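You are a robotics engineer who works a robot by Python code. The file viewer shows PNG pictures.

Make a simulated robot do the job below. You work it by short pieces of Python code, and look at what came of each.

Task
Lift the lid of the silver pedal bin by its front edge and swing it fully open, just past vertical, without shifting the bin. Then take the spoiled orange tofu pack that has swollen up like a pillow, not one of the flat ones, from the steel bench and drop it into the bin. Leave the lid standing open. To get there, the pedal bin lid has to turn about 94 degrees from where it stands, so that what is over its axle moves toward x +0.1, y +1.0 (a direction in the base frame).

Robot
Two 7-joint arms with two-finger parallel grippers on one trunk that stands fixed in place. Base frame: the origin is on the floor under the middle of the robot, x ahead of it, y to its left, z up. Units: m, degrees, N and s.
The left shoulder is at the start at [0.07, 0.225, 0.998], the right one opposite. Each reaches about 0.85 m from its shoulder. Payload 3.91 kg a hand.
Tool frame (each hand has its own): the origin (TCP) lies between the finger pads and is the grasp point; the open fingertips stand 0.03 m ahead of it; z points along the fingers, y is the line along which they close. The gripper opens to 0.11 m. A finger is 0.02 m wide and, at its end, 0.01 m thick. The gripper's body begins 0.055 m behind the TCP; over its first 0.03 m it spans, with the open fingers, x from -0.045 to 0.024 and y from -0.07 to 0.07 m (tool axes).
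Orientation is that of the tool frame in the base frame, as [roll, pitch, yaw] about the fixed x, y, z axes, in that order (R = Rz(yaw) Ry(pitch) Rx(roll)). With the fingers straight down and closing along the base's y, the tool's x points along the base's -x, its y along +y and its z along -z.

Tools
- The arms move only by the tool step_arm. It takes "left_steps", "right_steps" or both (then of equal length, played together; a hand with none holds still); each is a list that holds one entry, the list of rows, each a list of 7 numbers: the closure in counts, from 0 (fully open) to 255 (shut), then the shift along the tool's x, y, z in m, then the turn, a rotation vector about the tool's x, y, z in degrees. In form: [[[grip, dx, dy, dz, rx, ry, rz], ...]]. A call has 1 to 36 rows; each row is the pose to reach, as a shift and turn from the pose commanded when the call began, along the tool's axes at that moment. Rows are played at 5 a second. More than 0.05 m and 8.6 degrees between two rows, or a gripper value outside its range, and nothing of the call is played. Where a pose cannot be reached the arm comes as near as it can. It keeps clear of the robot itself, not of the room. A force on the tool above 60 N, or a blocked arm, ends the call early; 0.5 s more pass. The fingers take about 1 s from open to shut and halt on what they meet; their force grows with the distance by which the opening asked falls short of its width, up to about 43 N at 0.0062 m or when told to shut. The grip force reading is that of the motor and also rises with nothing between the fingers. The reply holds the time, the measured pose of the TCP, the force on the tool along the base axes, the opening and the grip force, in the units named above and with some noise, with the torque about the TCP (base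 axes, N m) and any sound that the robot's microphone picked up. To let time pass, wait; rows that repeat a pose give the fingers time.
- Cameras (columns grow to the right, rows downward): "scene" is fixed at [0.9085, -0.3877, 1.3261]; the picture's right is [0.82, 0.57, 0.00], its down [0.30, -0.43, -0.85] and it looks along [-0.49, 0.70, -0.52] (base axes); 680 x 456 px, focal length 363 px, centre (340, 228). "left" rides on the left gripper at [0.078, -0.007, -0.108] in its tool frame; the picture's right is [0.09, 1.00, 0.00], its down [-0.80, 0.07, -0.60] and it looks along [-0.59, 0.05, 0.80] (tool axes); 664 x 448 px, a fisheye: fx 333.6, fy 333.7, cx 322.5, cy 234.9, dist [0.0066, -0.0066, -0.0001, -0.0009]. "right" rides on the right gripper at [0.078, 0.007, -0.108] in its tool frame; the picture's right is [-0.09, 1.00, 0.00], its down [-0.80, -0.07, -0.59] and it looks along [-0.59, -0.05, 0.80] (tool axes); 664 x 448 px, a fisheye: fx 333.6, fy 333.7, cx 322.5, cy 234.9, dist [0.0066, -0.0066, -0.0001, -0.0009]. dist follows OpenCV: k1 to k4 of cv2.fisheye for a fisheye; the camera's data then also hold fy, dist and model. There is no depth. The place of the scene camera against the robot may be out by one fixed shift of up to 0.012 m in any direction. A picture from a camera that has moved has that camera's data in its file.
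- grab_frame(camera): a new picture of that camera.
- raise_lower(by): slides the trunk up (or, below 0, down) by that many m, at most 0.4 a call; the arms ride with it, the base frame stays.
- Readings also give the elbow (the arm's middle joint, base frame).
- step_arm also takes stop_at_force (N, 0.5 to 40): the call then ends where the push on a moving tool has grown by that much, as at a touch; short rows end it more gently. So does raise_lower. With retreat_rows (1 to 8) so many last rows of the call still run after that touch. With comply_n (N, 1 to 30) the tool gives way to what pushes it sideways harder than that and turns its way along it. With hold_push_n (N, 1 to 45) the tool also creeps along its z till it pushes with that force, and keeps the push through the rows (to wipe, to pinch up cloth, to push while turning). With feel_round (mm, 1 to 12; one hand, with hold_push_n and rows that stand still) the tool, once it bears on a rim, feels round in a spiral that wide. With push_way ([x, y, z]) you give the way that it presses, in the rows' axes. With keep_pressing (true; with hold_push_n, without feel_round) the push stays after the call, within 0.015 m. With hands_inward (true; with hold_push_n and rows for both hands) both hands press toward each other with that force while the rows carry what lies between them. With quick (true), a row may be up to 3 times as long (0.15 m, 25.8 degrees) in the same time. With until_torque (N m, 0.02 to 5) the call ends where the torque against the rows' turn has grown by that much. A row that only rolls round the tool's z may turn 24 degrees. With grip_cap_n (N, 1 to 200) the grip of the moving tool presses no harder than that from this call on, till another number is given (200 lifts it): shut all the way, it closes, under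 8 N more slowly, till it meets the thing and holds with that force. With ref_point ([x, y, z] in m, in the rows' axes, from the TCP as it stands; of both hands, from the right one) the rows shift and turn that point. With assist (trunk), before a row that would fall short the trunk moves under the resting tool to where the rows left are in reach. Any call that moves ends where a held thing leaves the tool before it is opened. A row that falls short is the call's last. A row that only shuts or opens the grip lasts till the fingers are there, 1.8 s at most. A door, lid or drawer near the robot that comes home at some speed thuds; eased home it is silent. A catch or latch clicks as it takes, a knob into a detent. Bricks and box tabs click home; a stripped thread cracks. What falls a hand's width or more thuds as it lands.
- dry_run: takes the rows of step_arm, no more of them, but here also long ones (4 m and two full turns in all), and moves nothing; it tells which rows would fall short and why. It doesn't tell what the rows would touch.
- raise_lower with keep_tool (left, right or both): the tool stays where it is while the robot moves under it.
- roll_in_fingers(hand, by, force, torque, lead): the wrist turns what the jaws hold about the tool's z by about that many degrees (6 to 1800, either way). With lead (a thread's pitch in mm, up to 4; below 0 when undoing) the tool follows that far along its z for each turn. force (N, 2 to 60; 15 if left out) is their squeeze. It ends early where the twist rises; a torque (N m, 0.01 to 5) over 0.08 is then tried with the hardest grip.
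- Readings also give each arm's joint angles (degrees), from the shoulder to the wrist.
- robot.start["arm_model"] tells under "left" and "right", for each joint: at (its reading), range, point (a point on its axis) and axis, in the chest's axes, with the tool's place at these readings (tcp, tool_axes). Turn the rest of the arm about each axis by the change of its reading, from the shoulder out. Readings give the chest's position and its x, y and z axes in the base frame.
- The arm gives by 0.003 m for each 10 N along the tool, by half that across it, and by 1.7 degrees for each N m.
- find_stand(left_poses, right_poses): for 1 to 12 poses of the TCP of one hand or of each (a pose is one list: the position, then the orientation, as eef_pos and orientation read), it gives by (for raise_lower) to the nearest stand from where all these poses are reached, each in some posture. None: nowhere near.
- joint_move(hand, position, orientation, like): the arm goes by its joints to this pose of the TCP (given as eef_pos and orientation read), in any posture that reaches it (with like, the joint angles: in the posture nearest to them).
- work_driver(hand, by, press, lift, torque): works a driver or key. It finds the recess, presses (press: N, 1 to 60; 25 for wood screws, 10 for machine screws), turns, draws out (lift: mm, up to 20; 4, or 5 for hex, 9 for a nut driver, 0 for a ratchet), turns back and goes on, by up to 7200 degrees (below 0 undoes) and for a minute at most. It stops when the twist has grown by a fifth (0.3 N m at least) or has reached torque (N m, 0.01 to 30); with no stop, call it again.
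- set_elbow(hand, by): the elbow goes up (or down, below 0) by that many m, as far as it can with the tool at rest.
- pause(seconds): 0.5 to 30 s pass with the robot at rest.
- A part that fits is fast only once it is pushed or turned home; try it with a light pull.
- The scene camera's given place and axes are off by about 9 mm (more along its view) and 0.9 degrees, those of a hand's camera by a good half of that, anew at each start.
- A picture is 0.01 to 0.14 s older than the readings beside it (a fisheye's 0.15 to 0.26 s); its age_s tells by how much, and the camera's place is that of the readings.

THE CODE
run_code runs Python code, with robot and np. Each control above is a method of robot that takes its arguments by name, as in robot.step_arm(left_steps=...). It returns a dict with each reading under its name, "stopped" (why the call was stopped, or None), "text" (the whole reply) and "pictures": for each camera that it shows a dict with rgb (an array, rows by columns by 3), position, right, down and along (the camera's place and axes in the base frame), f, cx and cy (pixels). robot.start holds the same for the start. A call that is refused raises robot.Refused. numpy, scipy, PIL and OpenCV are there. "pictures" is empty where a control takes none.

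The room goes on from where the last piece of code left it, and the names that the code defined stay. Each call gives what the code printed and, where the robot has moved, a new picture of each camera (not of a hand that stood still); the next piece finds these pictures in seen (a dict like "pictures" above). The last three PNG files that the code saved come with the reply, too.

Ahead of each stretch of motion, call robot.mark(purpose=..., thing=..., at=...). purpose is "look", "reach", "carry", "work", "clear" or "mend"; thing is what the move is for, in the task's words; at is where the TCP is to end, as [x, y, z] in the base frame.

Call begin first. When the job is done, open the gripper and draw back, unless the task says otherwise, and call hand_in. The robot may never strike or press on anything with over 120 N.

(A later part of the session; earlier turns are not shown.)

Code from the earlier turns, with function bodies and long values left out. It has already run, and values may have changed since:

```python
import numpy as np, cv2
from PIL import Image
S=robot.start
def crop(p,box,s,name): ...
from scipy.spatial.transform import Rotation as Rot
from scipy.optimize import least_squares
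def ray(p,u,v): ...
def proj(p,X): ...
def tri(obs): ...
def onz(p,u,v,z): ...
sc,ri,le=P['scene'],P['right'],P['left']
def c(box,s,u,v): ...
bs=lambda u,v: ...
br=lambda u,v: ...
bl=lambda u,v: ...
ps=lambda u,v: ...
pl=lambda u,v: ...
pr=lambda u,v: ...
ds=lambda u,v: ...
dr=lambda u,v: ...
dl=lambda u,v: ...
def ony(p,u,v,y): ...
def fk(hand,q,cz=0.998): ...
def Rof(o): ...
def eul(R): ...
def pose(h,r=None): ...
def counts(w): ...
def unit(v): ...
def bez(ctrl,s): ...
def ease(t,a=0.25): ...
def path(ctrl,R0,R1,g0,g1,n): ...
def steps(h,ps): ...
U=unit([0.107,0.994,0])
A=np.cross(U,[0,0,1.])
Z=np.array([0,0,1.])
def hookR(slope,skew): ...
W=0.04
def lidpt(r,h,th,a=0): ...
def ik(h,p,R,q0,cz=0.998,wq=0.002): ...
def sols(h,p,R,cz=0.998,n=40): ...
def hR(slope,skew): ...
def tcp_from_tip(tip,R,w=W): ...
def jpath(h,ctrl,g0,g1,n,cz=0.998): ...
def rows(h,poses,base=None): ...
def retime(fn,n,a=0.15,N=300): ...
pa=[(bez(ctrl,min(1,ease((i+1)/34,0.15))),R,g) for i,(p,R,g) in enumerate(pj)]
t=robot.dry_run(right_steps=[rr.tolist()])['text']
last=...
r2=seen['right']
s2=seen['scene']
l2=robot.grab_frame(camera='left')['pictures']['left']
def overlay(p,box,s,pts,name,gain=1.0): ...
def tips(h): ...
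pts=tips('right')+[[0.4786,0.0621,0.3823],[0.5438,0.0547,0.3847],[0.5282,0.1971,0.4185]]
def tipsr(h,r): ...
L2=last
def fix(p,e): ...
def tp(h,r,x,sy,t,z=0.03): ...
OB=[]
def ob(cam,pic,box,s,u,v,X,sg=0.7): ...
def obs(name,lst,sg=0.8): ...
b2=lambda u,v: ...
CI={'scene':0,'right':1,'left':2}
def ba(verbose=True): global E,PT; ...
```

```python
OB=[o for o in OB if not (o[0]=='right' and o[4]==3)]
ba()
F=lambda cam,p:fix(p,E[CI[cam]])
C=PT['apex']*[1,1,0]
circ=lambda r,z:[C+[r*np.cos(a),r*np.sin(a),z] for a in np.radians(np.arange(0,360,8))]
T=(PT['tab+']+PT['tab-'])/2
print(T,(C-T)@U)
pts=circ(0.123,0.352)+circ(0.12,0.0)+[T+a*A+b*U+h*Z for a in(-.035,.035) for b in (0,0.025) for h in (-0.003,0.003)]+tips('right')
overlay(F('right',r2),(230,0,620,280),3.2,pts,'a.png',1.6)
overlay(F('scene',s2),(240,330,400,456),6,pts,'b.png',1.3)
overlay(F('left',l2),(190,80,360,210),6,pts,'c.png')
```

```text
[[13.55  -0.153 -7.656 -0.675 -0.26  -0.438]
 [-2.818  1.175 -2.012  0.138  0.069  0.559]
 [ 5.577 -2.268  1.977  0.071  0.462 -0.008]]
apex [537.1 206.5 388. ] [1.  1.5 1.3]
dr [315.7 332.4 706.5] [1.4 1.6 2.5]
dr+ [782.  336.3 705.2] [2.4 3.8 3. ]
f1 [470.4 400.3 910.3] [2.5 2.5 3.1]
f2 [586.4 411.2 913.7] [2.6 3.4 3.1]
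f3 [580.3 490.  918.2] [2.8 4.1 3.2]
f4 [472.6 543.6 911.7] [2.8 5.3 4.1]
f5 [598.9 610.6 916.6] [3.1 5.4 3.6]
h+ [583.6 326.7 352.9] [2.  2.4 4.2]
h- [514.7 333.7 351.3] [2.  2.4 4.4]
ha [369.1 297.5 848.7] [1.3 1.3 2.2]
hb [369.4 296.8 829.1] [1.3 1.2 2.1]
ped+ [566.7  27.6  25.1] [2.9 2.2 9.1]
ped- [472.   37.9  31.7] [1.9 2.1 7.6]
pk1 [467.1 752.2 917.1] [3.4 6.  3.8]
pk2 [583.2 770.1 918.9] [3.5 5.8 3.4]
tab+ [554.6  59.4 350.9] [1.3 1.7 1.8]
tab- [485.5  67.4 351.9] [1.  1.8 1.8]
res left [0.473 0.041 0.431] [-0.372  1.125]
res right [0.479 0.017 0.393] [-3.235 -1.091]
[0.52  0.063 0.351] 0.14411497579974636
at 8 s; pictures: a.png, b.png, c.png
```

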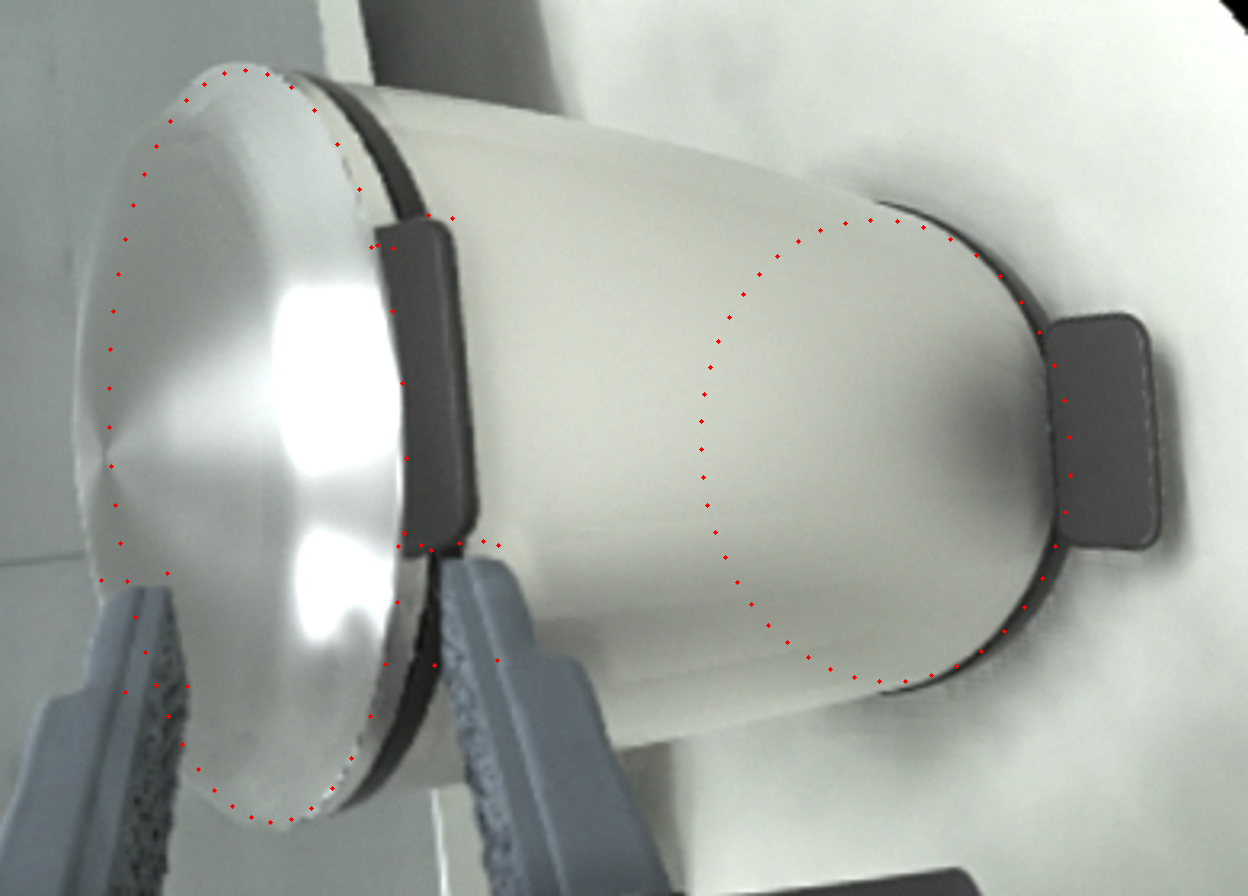

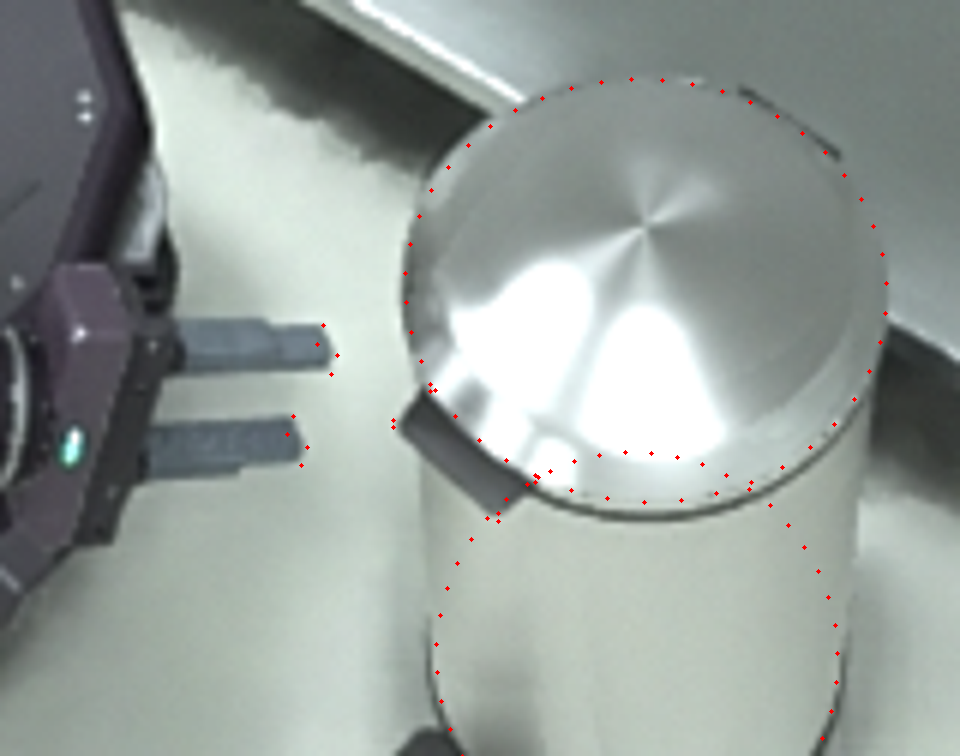

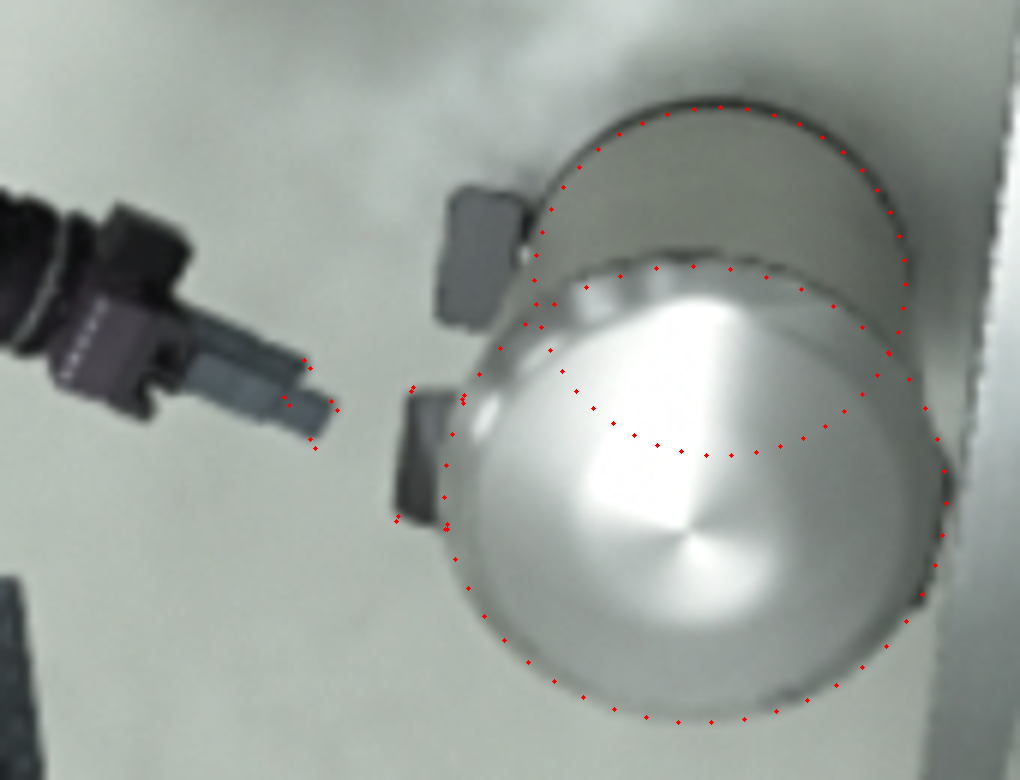

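```python
fs=F('scene',s2)
for z in (0.89,0.90,0.91):
    print(z,onz(fs,*ds(0,68)[1:],z),onz(fs,*ds(1095,412)[1:],z),onz(F('right',ri),*dr(405,830)[1:],z),onz(F('left',le),*dl(155,960)[1:],z))
b=onz(fs,254,146.5,0.90); print('crate near corner',b,'top',ony(fs,247,98,b[1]),'far -x top',ony(fs,192,87,b[1]),onz(fs,323,122,0.90))
print('shoulder px',proj(fs,[0.072,0.226,0.998]))
U=unit([0.11,0.994,0]); A=np.cross(U,Z)
H=C+0.124*U+0.346*Z
print(H,(H-T)@U)
q0=np.array(last['right_joint angles'])
for dz in (0.04,0.05,0.06):
  for slope,skew in ((27,25),(22,25),(27,15),(20,20)):
    R=hR(slope,skew); p=tcp_from_tip(lidpt(0.256,-0.016,0,-0.008),R)
    q,e1,e2=ik('right',p,R,q0,0.998-dz); print(dz,slope,skew,p,q.round(0),round(e1,4))
```

```text
0.89 [0.196 0.334 0.89 ] [0.831 0.34  0.89 ] [0.504 0.333 0.89 ] [0.519 0.331 0.89 ]
0.9 [0.212 0.318 0.9  ] [0.833 0.324 0.9  ] [0.497 0.326 0.9  ] [0.508 0.328 0.9  ]
0.91 [0.229 0.301 0.91 ] [0.835 0.307 0.91 ] [0.49 0.32 0.91] [0.497 0.325 0.91 ]
crate near corner [-0.015  0.433  0.9  ] top [-0.02   0.433  1.061] far -x top [-0.306  0.433  1.062] [-0.004  0.808  0.9  ]
shoulder px [216.854 139.422]
[0.551 0.33  0.346] 0.26811917031888793
0.04 27 25 [0.5   0.063 0.36 ] [  36.    6. -108.   36.   26.   16.  -37.] 0.0
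0.04 22 25 [0.5   0.06  0.359] [  32.    3. -101.   27.   27.   26.  -38.] 0.0001
0.04 27 15 [0.505 0.06  0.361] [  39.    5. -109.   30.   19.   28.  -35.] 0.0001
0.04 20 20 [0.502 0.058 0.358] [ 31.  -0. -95.  20.  20.  37. -43.] 0.0001
0.05 27 25 [0.5   0.063 0.36 ] [  38.    9. -109.   41.   26.   13.  -37.] 0.0
0.05 22 25 [0.5   0.06  0.359] [  34.    6. -105.   34.   29.   21.  -36.] 0.0
0.05 27 15 [0.505 0.06  0.361] [  41.    7. -111.   36.   19.   25.  -34.] 0.0
0.05 20 20 [0.502 0.058 0.358] [  33.    4. -101.   27.   24.   32.  -37.] 0.0001
0.06 27 25 [0.5   0.063 0.36 ] [  39.   11. -110.   46.   25.   11.  -37.] 0.0
0.06 22 25 [0.5   0.06  0.359] [  36.    9. -107.   39.   29.   18.  -36.] 0.0
0.06 27 15 [0.505 0.06  0.361] [  43.   10. -112.   41.   19.   22.  -33.] 0.0
0.06 20 20 [0.502 0.058 0.358] [  36.    7. -105.   34.   26.   28.  -35.] 0.0
at 8 s; pictures: none, as the robot has not moved
```

```python
o,d=ray(F('right',r2),*b2(302,450)[1:]); ts=np.linspace(0.1,0.3,2000); X=o+ts[:,None]*d
i=np.argmin(abs(np.linalg.norm((X-C)[:,:2],axis=1)-0.1065)); print('bevel top',X[i])
Rh=hR(22,25); tip=lidpt(0.256,-0.010,0,-0.006); hookp=tcp_from_tip(tip,Rh)
up=tip-W*Rh[:,1]+0.01*Rh[:,0]*-1; print('upper lead corner',up,np.linalg.norm((up-C)[:2]))
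assert X[i][2]<0.374
robot.mark(purpose='reach',thing='front edge of the pedal bin lid',at=hookp.tolist())
last=robot.raise_lower(by=-0.055); print(last['text'])
p,R=pose('right')
pa=path([p,hookp],R,Rh,counts(W),counts(W),7); print(steps('right',pa))
t=robot.dry_run(right_steps=rows('right',pa))['text']; print(t)
if t.startswith('every') and not last['stopped']:
    last=robot.step_arm(right_steps=rows('right',pa),stop_at_force=3); print(last['text'])
    pts=[T+a*A+b*U+h*Z for a in(-.035,.035) for b in (0,0.025) for h in (-0.003,0.003)]+tips('right')
    overlay(F('right',last['pictures']['right']),(200,40,480,300),4,pts,'a.png',1.6)
    overlay(F('scene',last['pictures']['scene']),(240,330,400,456),6,pts,'b.png',1.3)
```

```text
bevel top [0.527 0.101 0.376]
upper lead corner [0.51  0.096 0.372] 0.1140959809196388
Traceback (most recent call last):
  File "code19", line 6, in <module>
    assert X[i][2]<0.374
           ^^^^^^^^^^^^^
AssertionError
at 8 s; pictures: none, as the robot has not moved
```

```python
W=0.05
Rh=hR(21,25); tip=lidpt(0.256,-0.011,0,-0.006); hookp=tcp_from_tip(tip,Rh,W)
robot.mark(purpose='reach',thing='front edge of the pedal bin lid',at=hookp.tolist())
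last=robot.raise_lower(by=-0.055); print(last['text'])
p,R=pose('right')
pa=path([p,hookp],R,Rh,counts(W),counts(W),7); print(steps('right',pa),hookp)
t=robot.dry_run(right_steps=rows('right',pa))['text']; print(t)
if t.startswith('every') and not last['stopped']:
    last=robot.step_arm(right_steps=rows('right',pa),stop_at_force=3); print(last['text'])
    pts=[T+a*A+b*U+h*Z for a in(-.035,.035) for b in (0,0.025) for h in (-0.003,0.003)]+tips('right')
    overlay(F('right',last['pictures']['right']),(200,40,480,300),4,pts,'a.png',1.6)
    overlay(F('scene',last['pictures']['scene']),(240,330,400,456),6,pts,'b.png',1.3)
```

```text
clock: 9.8
left_eef_pos: [0.2132, 0.2223, 1.0902]
left_orientation: [-179.6, -0.1, 179.7]
left_force: [-0.7, 0.1, -0.2]
left_ft_torque: [0.01, 0.0, 0.01]
left_opening: 0.11
left_finger_force: 0.0
left_joint angles: [33.5, 146.4, 9.5, 117.2, 57.3, 115.3, -97.5]
left_elbow: [-0.0498, 0.3901, 1.1646]
right_eef_pos: [0.4566, 0.0067, 0.3683]
right_orientation: [-114.6, -11.2, -29.0]
right_force: [0.1, 0.1, -0.4]
right_ft_torque: [0.02, -0.06, 0.02]
right_opening: 0.0391
right_finger_force: 0.1
right_joint angles: [39.4, 23.2, -113.8, 60.9, 30.8, 8.1, -40.0]
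right_elbow: [0.2443, -0.3245, 0.7175]
trunk travel left (down, up): [-0.438, 0.502]
chest position: [0.0028, 0.0004, 0.9413]
chest axes: [[1.0, 0.0, -0.0021], [0.0, 1.0, -0.0006], [0.0021, 0.0006, 1.0]]
(np.float64(0.013510034293990952), np.float64(1.1215159094183784)) [0.502 0.061 0.368]
every row is in reach
clock: 13.1
left_eef_pos: [0.2133, 0.2226, 1.0898]
left_orientation: [-179.6, -0.1, 179.7]
left_force: [0.2, -1.1, 0.1]
left_ft_torque: [0.03, 0.04, -0.01]
left_opening: 0.11
left_finger_force: 0.1
left_joint angles: [33.5, 146.4, 9.4, 117.3, 57.4, 115.3, -97.4]
left_elbow: [-0.0498, 0.3901, 1.1646]
right_eef_pos: [0.5021, 0.0616, 0.3644]
right_orientation: [-109.7, -8.8, -29.5]
right_force: [-1.1, -0.6, -0.6]
right_ft_torque: [-0.02, 0.02, 0.02]
right_opening: 0.0501
right_finger_force: 0.1
right_joint angles: [36.2, 8.9, -107.1, 39.6, 29.2, 18.4, -34.9]
right_elbow: [0.2445, -0.2522, 0.697]
right joints allow a turn about the tool's z of: [310.0, -170.0]
trunk travel left (down, up): [-0.438, 0.502]
chest position: [0.003, 0.0008, 0.9413]
chest axes: [[1.0, 0.0, -0.0023], [0.0, 1.0, -0.0009], [0.0023, 0.0009, 1.0]]
Traceback (most recent call last):
  File "code20", line 12, in <module>
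    overlay(F('right',last['pictures']['right']),(200,40,480,300),4,pts,'a.png',1.6)
                      ~~~~~~~~~~~~~~~~^^^^^^^^^
KeyError: 'right'
at 13 s; pictures: scene, right, left
```

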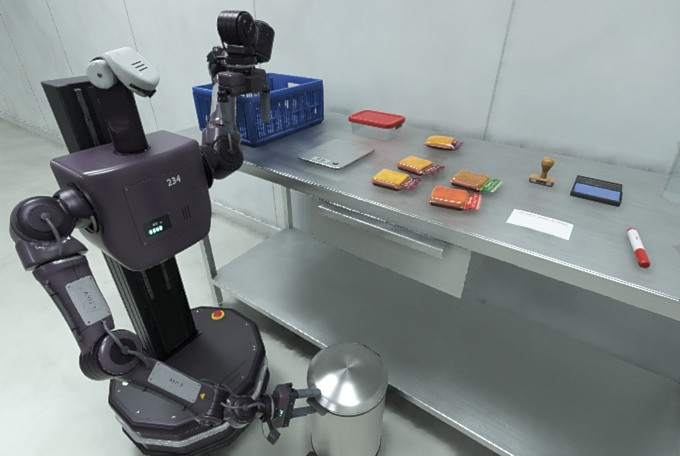

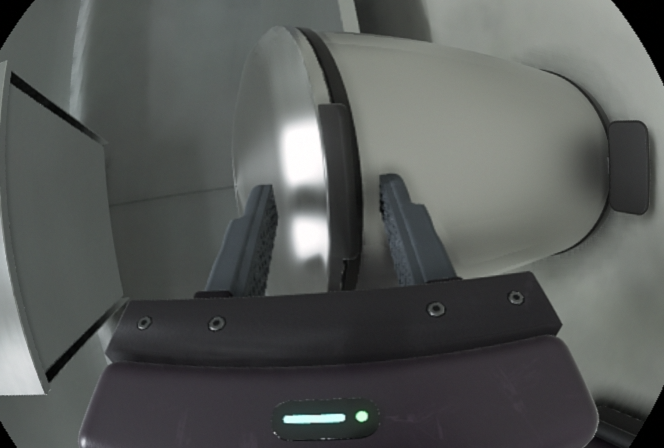

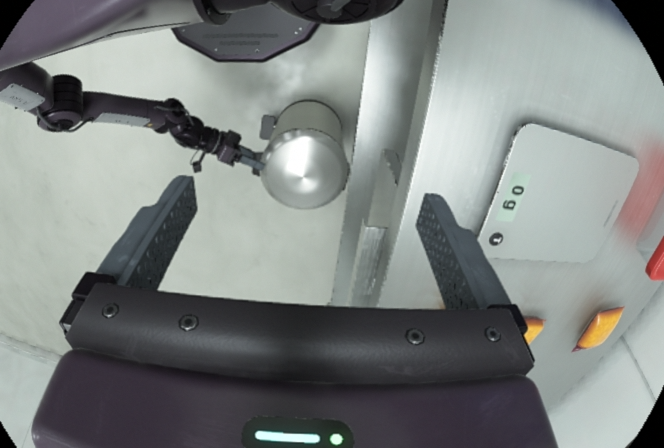

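```python
r3,s3,l3=seen['right'],seen['scene'],seen['left']; L3=last
overlay(F('right',r3),(200,40,480,300),4,pts,'a.png',2.0)
overlay(F('scene',s3),(260,360,360,440),10,pts,'b.png',1.3)
overlay(F('left',l3),(210,120,310,200),10,pts,'c.png',1.3)
print([(round((x-T)@U,4),round((x-T)@A,4),round(x[2],4)) for x in tips('right')])
```

```text
[(np.float64(0.0347), np.float64(-0.0142), np.float64(0.3762)), (np.float64(0.0384), np.float64(-0.0142), np.float64(0.3855)), (np.float64(0.0163), np.float64(-0.0142), np.float64(0.3296)), (np.float64(0.0127), np.float64(-0.0142), np.float64(0.3203)), (np.float64(0.0269), np.float64(0.004), np.float64(0.3792)), (np.float64(0.0306), np.float64(0.004), np.float64(0.3885)), (np.float64(0.0085), np.float64(0.004), np.float64(0.3326)), (np.float64(0.0049), np.float64(0.0039), np.float64(0.3233))]
at 13 s; pictures: a.png, b.png, c.png
```

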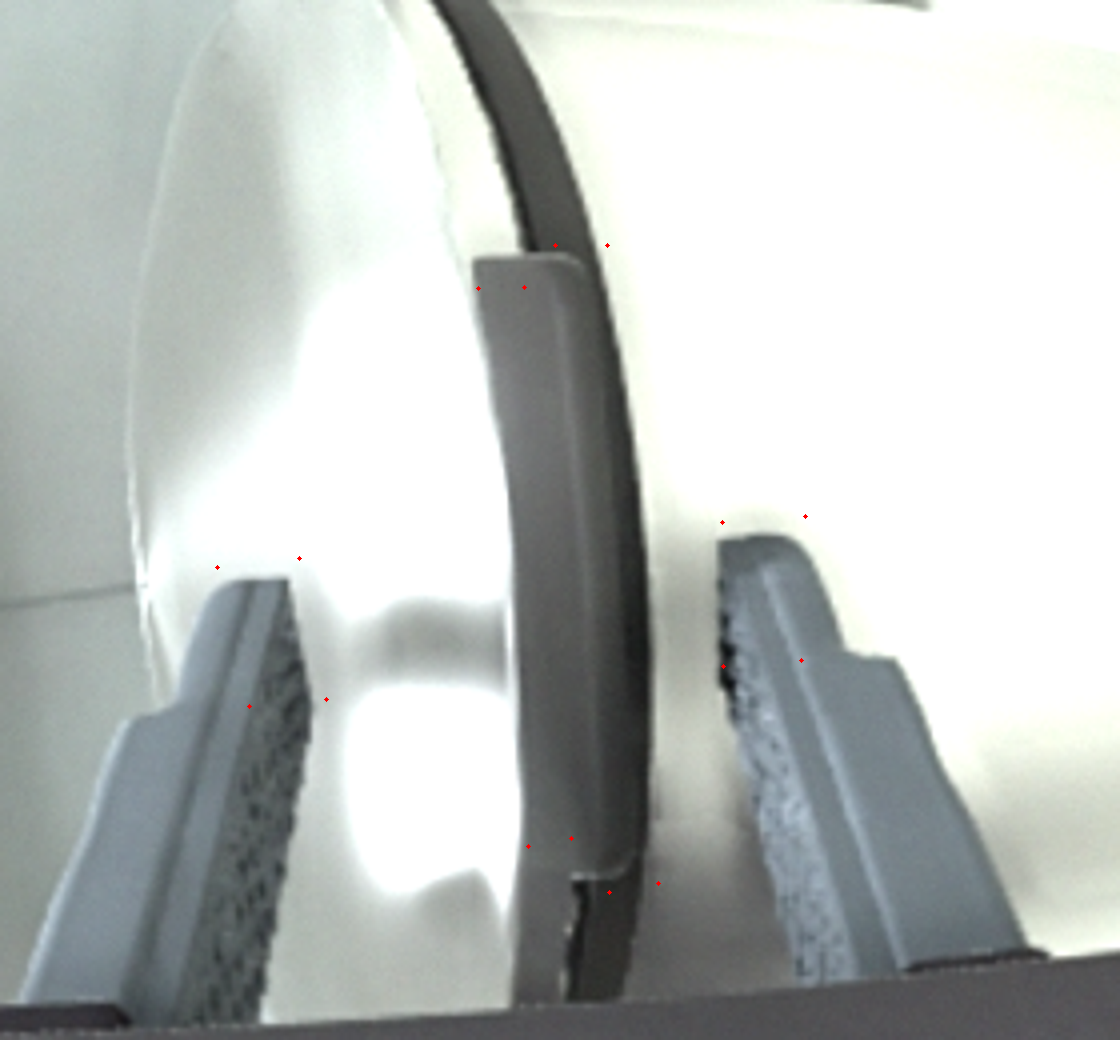

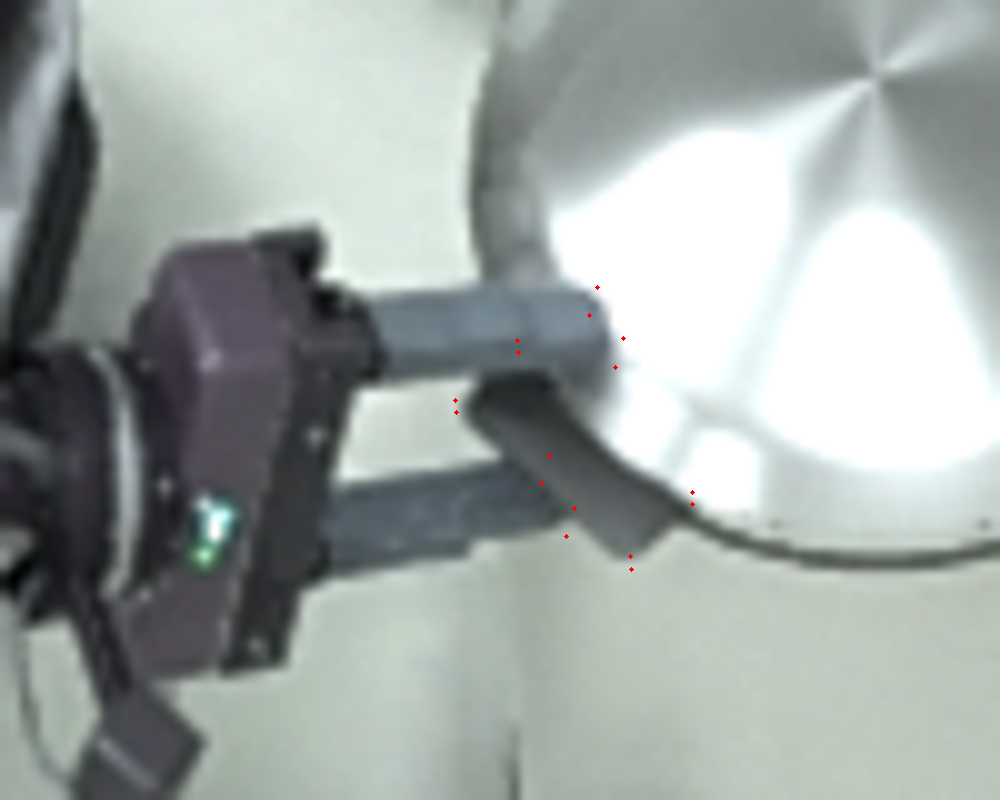

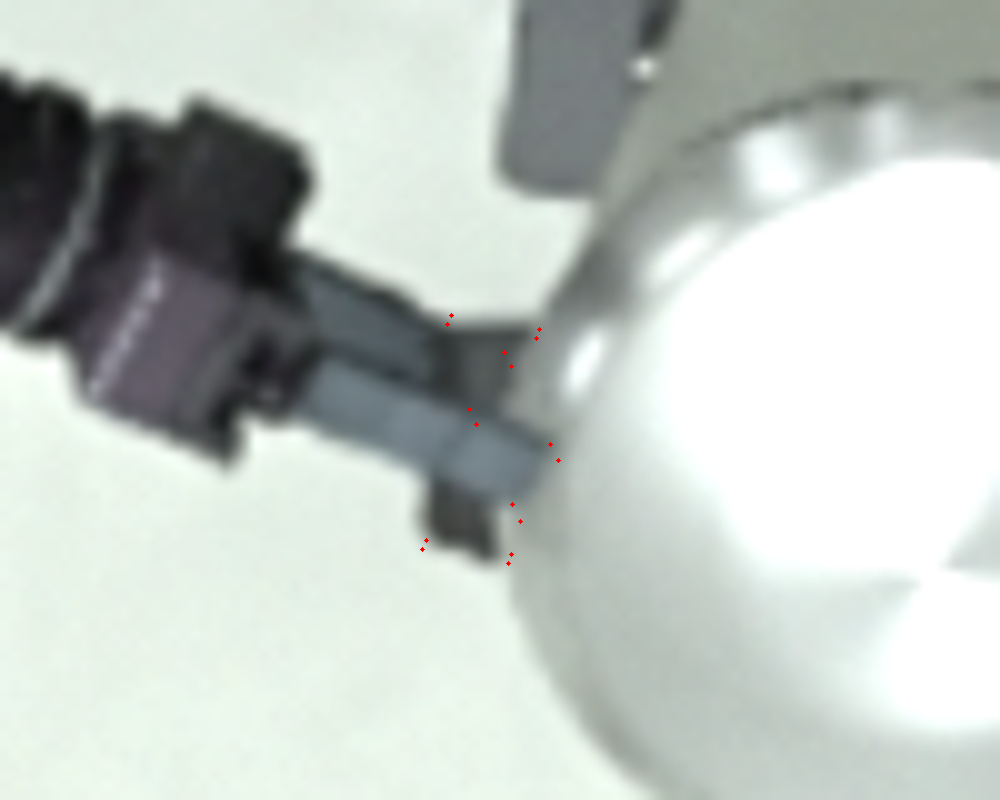

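```python
def arcpose(th,h=0.0,r=None):
    R=hR(21-17*max(th,0)/94,25)
    r=r or 0.256-0.002*max(th,0)/65
    return (tcp_from_tip(lidpt(r,h,th,-0.005),R,W),R,counts(W))
n=20
ths=[-3+68*min(1,ease(i/n,0.25)) for i in range(1,n+1)]
pa=[arcpose(t) for t in ths]
cmd=(hookp,Rh)
print(steps('right',pa))
t=robot.dry_run(right_steps=rows('right',pa+[arcpose(t) for t in (75,85,95)]))['text']; print(t)
if t.startswith('every'):
    robot.mark(purpose='work',thing='pedal bin lid',at=arcpose(94)[0].tolist())
    last=robot.step_arm(right_steps=rows('right',pa,cmd)); print(last['text']); print(pa[-1][0],eul(pa[-1][1])); cmd=pa[-1][:2]
```

```text
(np.float64(0.019893876088633827), np.float64(0.8198581560283715))
every row is in reach
clock: 17.4
left_eef_pos: [0.2134, 0.2227, 1.0897]
left_orientation: [-179.6, -0.1, 179.7]
left_force: [-0.4, -0.6, -0.4]
left_ft_torque: [0.0, -0.01, -0.01]
left_opening: 0.11
left_finger_force: 0.1
left_joint angles: [33.6, 146.5, 9.3, 117.4, 57.7, 115.2, -97.3]
left_elbow: [-0.0544, 0.3878, 1.1645]
right_eef_pos: [0.5203, 0.2031, 0.6031]
right_orientation: [-98.9, -3.9, -30.6]
right_force: [0.1, -0.7, -1.0]
right_ft_torque: [0.0, -0.05, -0.05]
right_opening: 0.0501
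right_finger_force: 0.3
right_joint angles: [54.0, 12.3, -101.4, 77.1, 21.1, -6.2, -33.3]
right_elbow: [0.3093, -0.2692, 0.7628]
right joints allow a turn about the tool's z of: [220.0, -170.0]
trunk travel left (down, up): [-0.438, 0.502]
chest position: [0.002, 0.0011, 0.9434]
chest axes: [[1.0, 0.0, -0.0026], [0.0, 1.0, -0.0012], [0.0026, 0.0012, 1.0]]
[0.519 0.202 0.605] [-98.391  -3.893 -31.029]
at 17 s; pictures: scene, right
```

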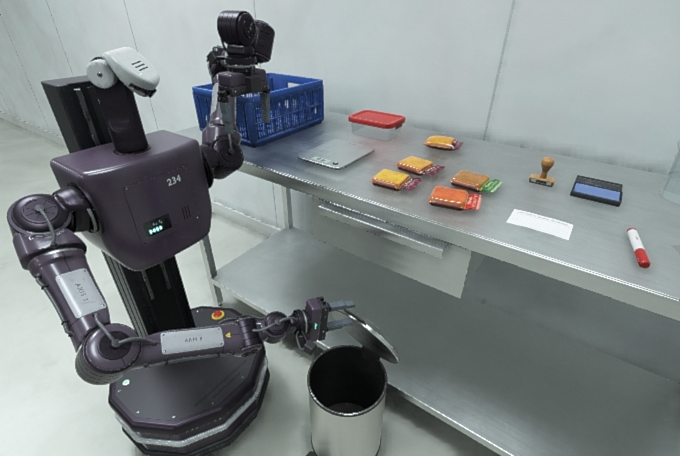

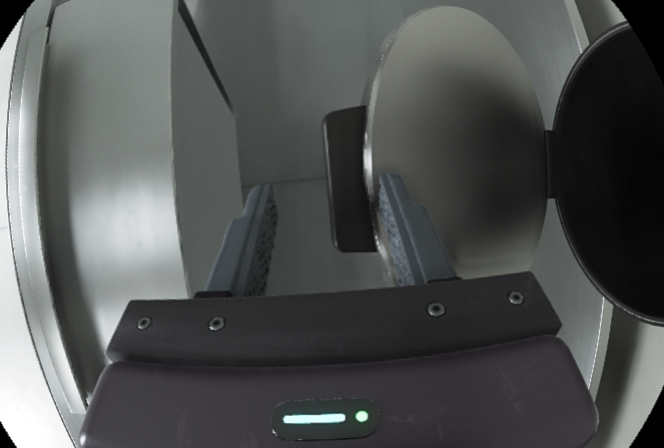

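```python
r4,s4=seen['right'],seen['scene']; L4=last; l4=robot.grab_frame(camera='left')['pictures']['left']
def lidmodel(th):
    return [lidpt(0.124+0.124*np.cos(a),-0.002,th,0.124*np.sin(a)) for a in np.radians(np.arange(0,360,10))]+[lidpt(0.268,0.005,th,a) for a in (-.035,.035)]
pts=lidmodel(66)+tips('right')+circ(0.124,0.344)
overlay(F('right',r4),(230,0,664,340),2.8,pts,'a.png',2.0)
overlay(F('scene',s4),(290,290,420,430),7,pts,'b.png',1.3)
overlay(F('left',l4),(240,100,380,240),7,pts,'c.png',1.1)
```

```text
at 17 s; pictures: a.png, b.png, c.png
```

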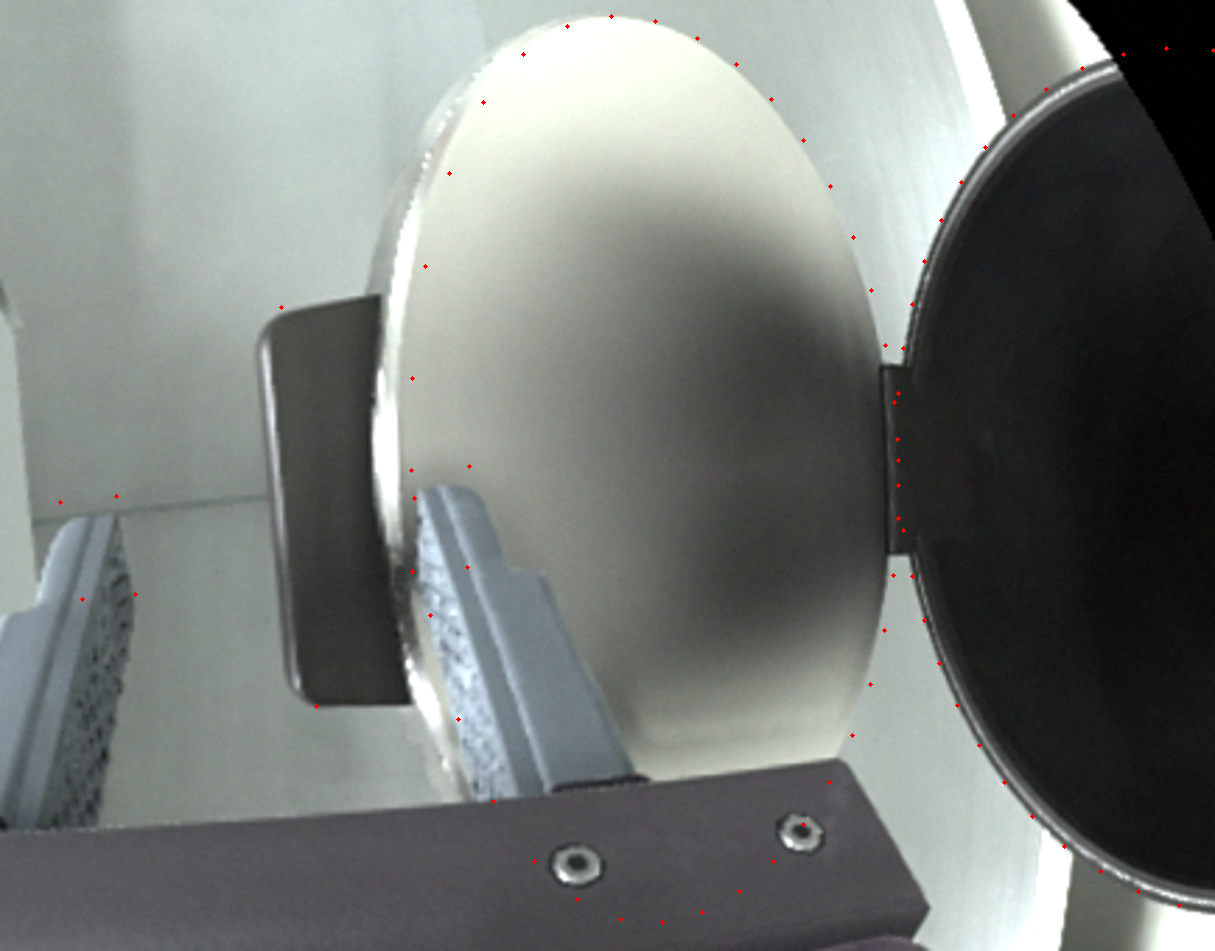

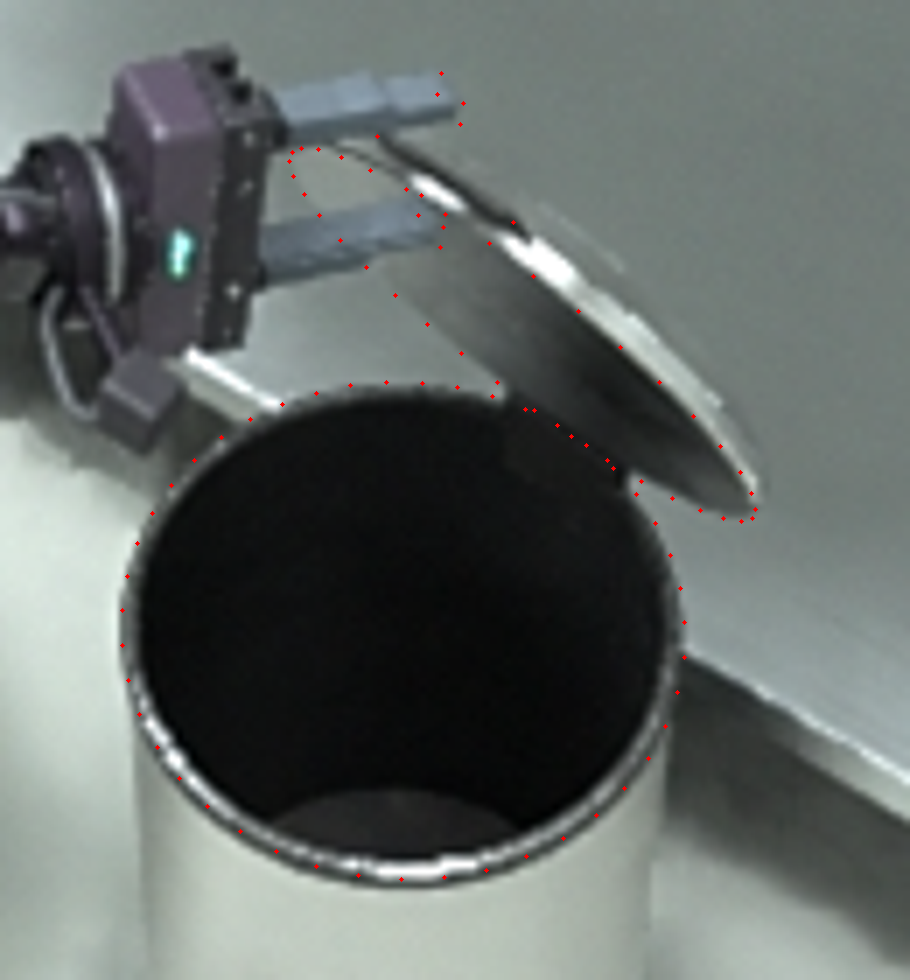

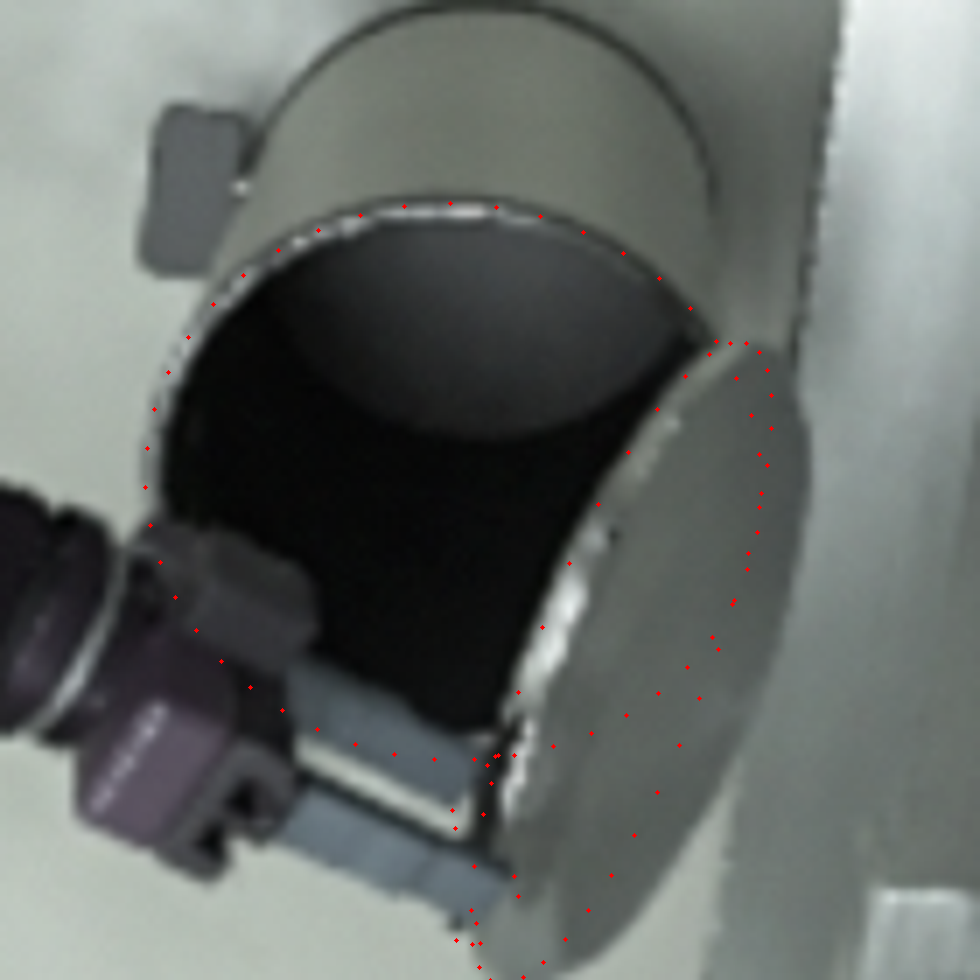

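```python
n=12
pa=[arcpose(65+28.3*min(1,ease(i/n,0.25)),r=0.255) for i in range(1,n+1)]
last=robot.step_arm(right_steps=rows('right',pa,cmd),stop_at_force=3); print(last['text']); print(pa[-1][0],eul(pa[-1][1])); cmd=pa[-1][:2]
def grab():
    return {k:robot.grab_frame(camera=k)['pictures'][k] for k in ('scene','right','left')}
G5=grab(); L5=last
pts=lidmodel(94)+tips('right')+circ(0.124,0.344)
overlay(F('right',G5['right']),(230,0,664,340),2.8,pts,'a.png',2.0)
overlay(F('scene',G5['scene']),(290,270,430,430),6,pts,'b.png',1.3)
overlay(F('left',G5['left']),(250,100,390,240),7,pts,'c.png',1.1)
```

```text
clock: 23.1
left_eef_pos: [0.2129, 0.2241, 1.0897]
left_orientation: [-179.6, -0.1, 179.8]
left_force: [-0.2, -0.2, -0.4]
left_ft_torque: [-0.01, 0.0, -0.01]
left_opening: 0.11
left_finger_force: 0.0
left_joint angles: [33.5, 146.4, 9.7, 117.3, 57.1, 115.3, -97.5]
left_elbow: [-0.05, 0.3893, 1.1639]
right_eef_pos: [0.5316, 0.3169, 0.6251]
right_orientation: [-94.1, -1.8, -30.8]
right_force: [-0.6, 0.4, 0.2]
right_ft_torque: [0.01, 0.0, -0.01]
right_opening: 0.0498
right_finger_force: 0.1
right_joint angles: [51.7, -9.7, -98.0, 53.1, 21.6, -1.8, -30.8]
right_elbow: [0.299, -0.1523, 0.762]
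right joints allow a turn about the tool's z of: [70.0, -110.0]
trunk travel left (down, up): [-0.437, 0.503]
chest position: [0.0024, 0.0019, 0.9416]
chest axes: [[1.0, 0.0001, -0.0025], [-0.0001, 1.0, -0.0019], [0.0025, 0.0019, 1.0]]
stopped in row 12 (right hand): the force on the tool changed by as much as was asked; the commanded pose now lies on the row's line, as far along as the tool got
[0.532 0.321 0.627] [-93.741  -1.743 -31.258]
at 23 s; pictures: scene, right, a.png, b.png, c.png
```

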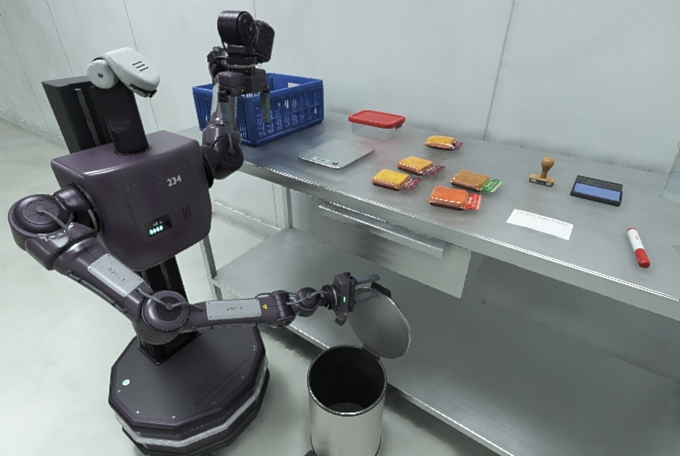

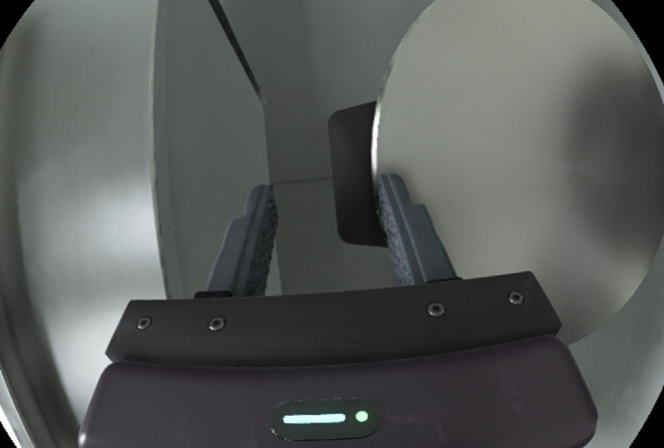

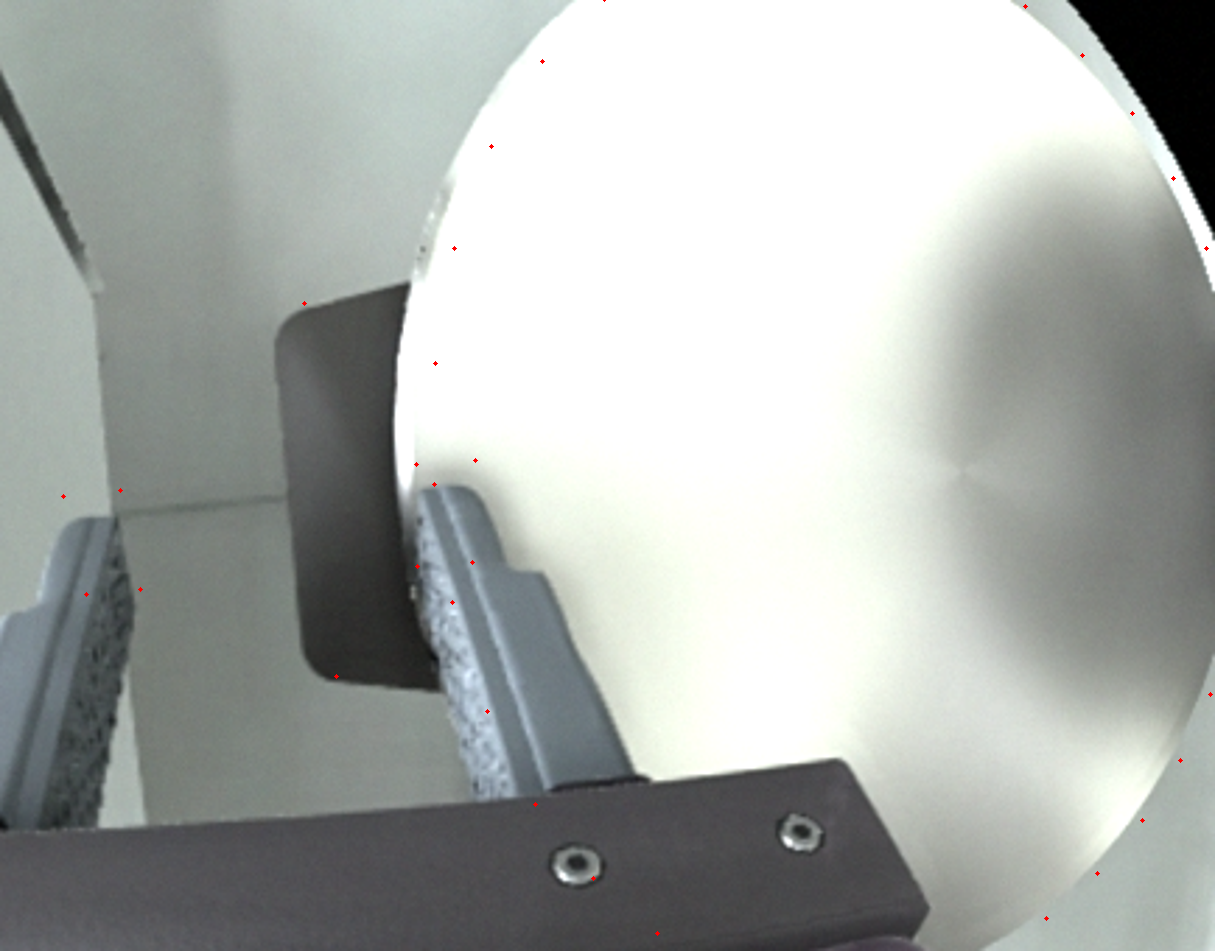

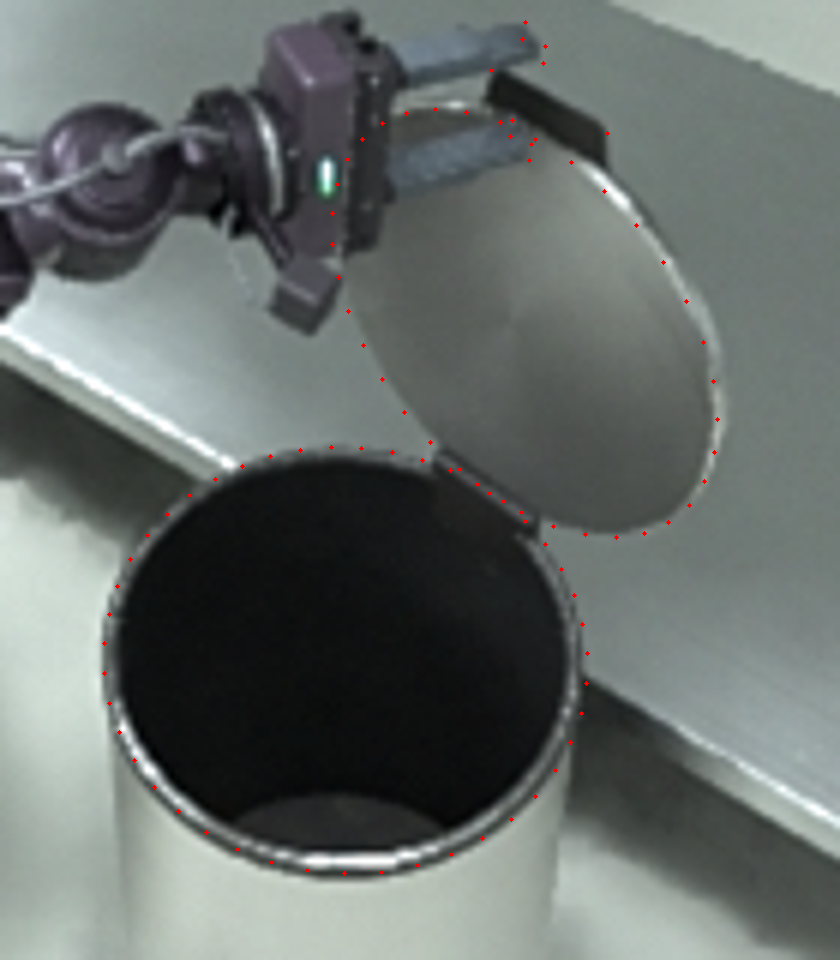

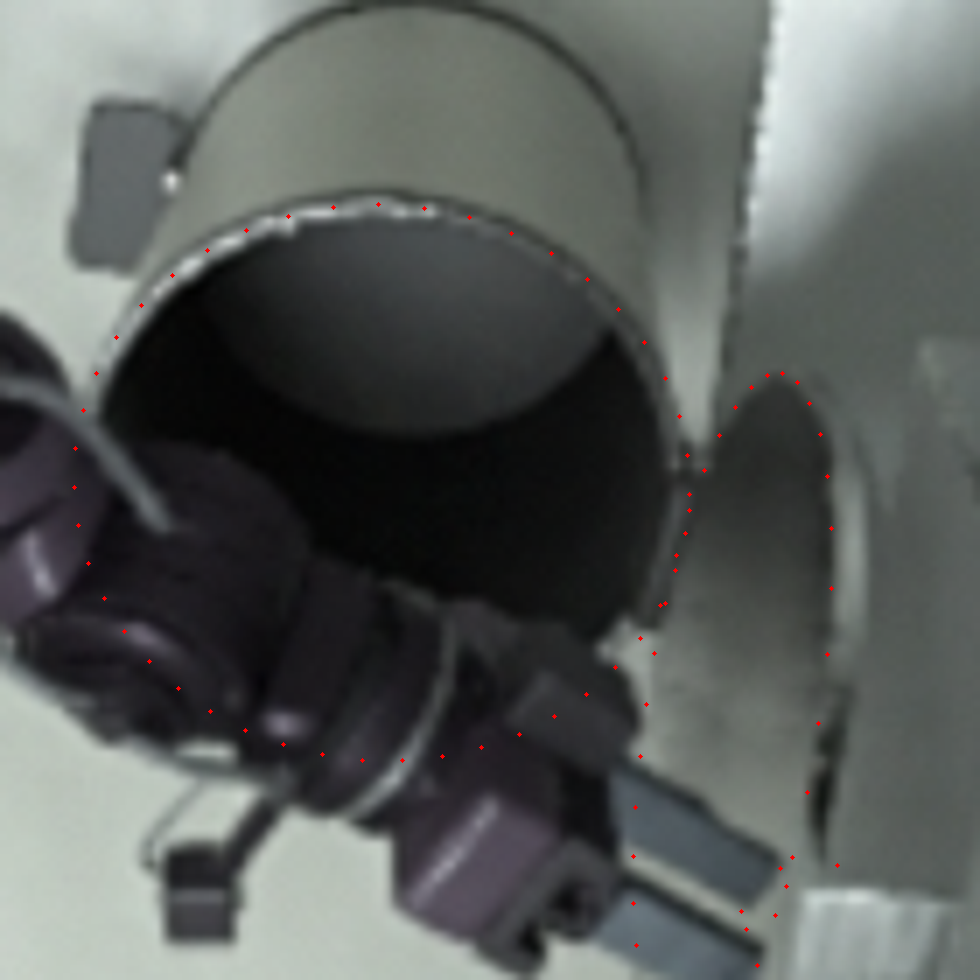

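```python
p,R=pose('right')
park=np.array([0.46,-0.08,0.63])
pa=path([p,p-0.12*unit(U+0.25*A),park],R,hR(12,40),counts(W),counts(W),13)
pa=[(a,b,counts(W) if i<4 else max(0,round(counts(W)*(1-(i-3)/6)))) for i,(a,b,g) in enumerate(pa)]
print(steps('right',pa))
t=robot.dry_run(right_steps=rows('right',pa))['text']; print(t)
if t.startswith('every'):
    robot.mark(purpose='clear',thing='pedal bin lid',at=park.tolist())
    last=robot.step_arm(right_steps=rows('right',pa)); print(last['text'])
    G6=grab(); L6=last
    pts=lidmodel(94)+tips('right')+circ(0.124,0.344)
    overlay(F('scene',G6['scene']),(290,270,430,430),6,pts,'b.png',1.3)
    crop(G6['left'],(550,285,650,370),10,'a.png')
    crop(G6['scene'],(410,120,480,165),14,'c.png')
```

```text
(np.float64(0.05146583428403295), np.float64(1.7621497401438813))
every row is in reach
Traceback (most recent call last):
  File "code25", line 10, in <module>
    last=robot.step_arm(right_steps=rows('right',pa)); print(last['text'])
Refused: row 10 steps farther than a row can; nothing moved
at 23 s; pictures: scene
```

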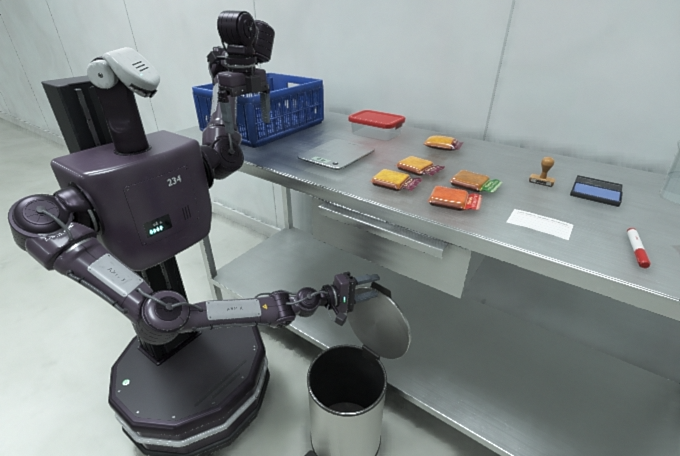

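```python
pa=path([p,p-0.16*unit(U+0.25*A),park],R,hR(12,40),counts(W),counts(W),14)
pa=[(a,b,counts(W) if i<4 else max(0,round(counts(W)*(1-(i-3)/6)))) for i,(a,b,g) in enumerate(pa)]
print(steps('right',pa))
robot.mark(purpose='clear',thing='pedal bin lid',at=park.tolist())
last=robot.step_arm(right_steps=rows('right',pa)); print(last['text'])
G6=grab(); L6=last
pts=lidmodel(94)+tips('right')+circ(0.124,0.344)
overlay(F('scene',G6['scene']),(290,270,430,430),6,pts,'b.png',1.3)
crop(G6['left'],(550,285,650,370),10,'a.png')
crop(G6['scene'],(410,120,480,165),14,'c.png')
```

```text
(np.float64(0.0425610610137302), np.float64(1.636281901562176))
clock: 26.4
left_eef_pos: [0.2146, 0.2223, 1.0901]
left_orientation: [-179.6, -0.1, 179.7]
left_force: [-0.5, -0.1, -0.2]
left_ft_torque: [0.02, -0.02, 0.01]
left_opening: 0.11
left_finger_force: 0.1
left_joint angles: [33.4, 146.4, 9.4, 117.3, 57.5, 115.3, -97.4]
left_elbow: [-0.0492, 0.3878, 1.1624]
right_eef_pos: [0.4586, -0.0799, 0.6291]
right_orientation: [-99.3, -7.7, -45.8]
right_force: [-0.3, 0.0, -0.1]
right_ft_torque: [0.03, -0.03, 0.02]
right_opening: 0.1103
right_finger_force: 0.0
right_joint angles: [52.7, 61.3, -110.0, 116.7, 37.5, -5.6, -44.8]
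right_elbow: [0.1935, -0.4787, 0.8404]
right joints allow a turn about the tool's z of: [220.0, -130.0]
trunk travel left (down, up): [-0.437, 0.503]
chest position: [0.0011, -0.0003, 0.9426]
chest axes: [[1.0, 0.0, -0.002], [0.0, 1.0, 0.0001], [0.002, -0.0001, 1.0]]
at 26 s; pictures: scene, right, b.png, a.png, c.png
```

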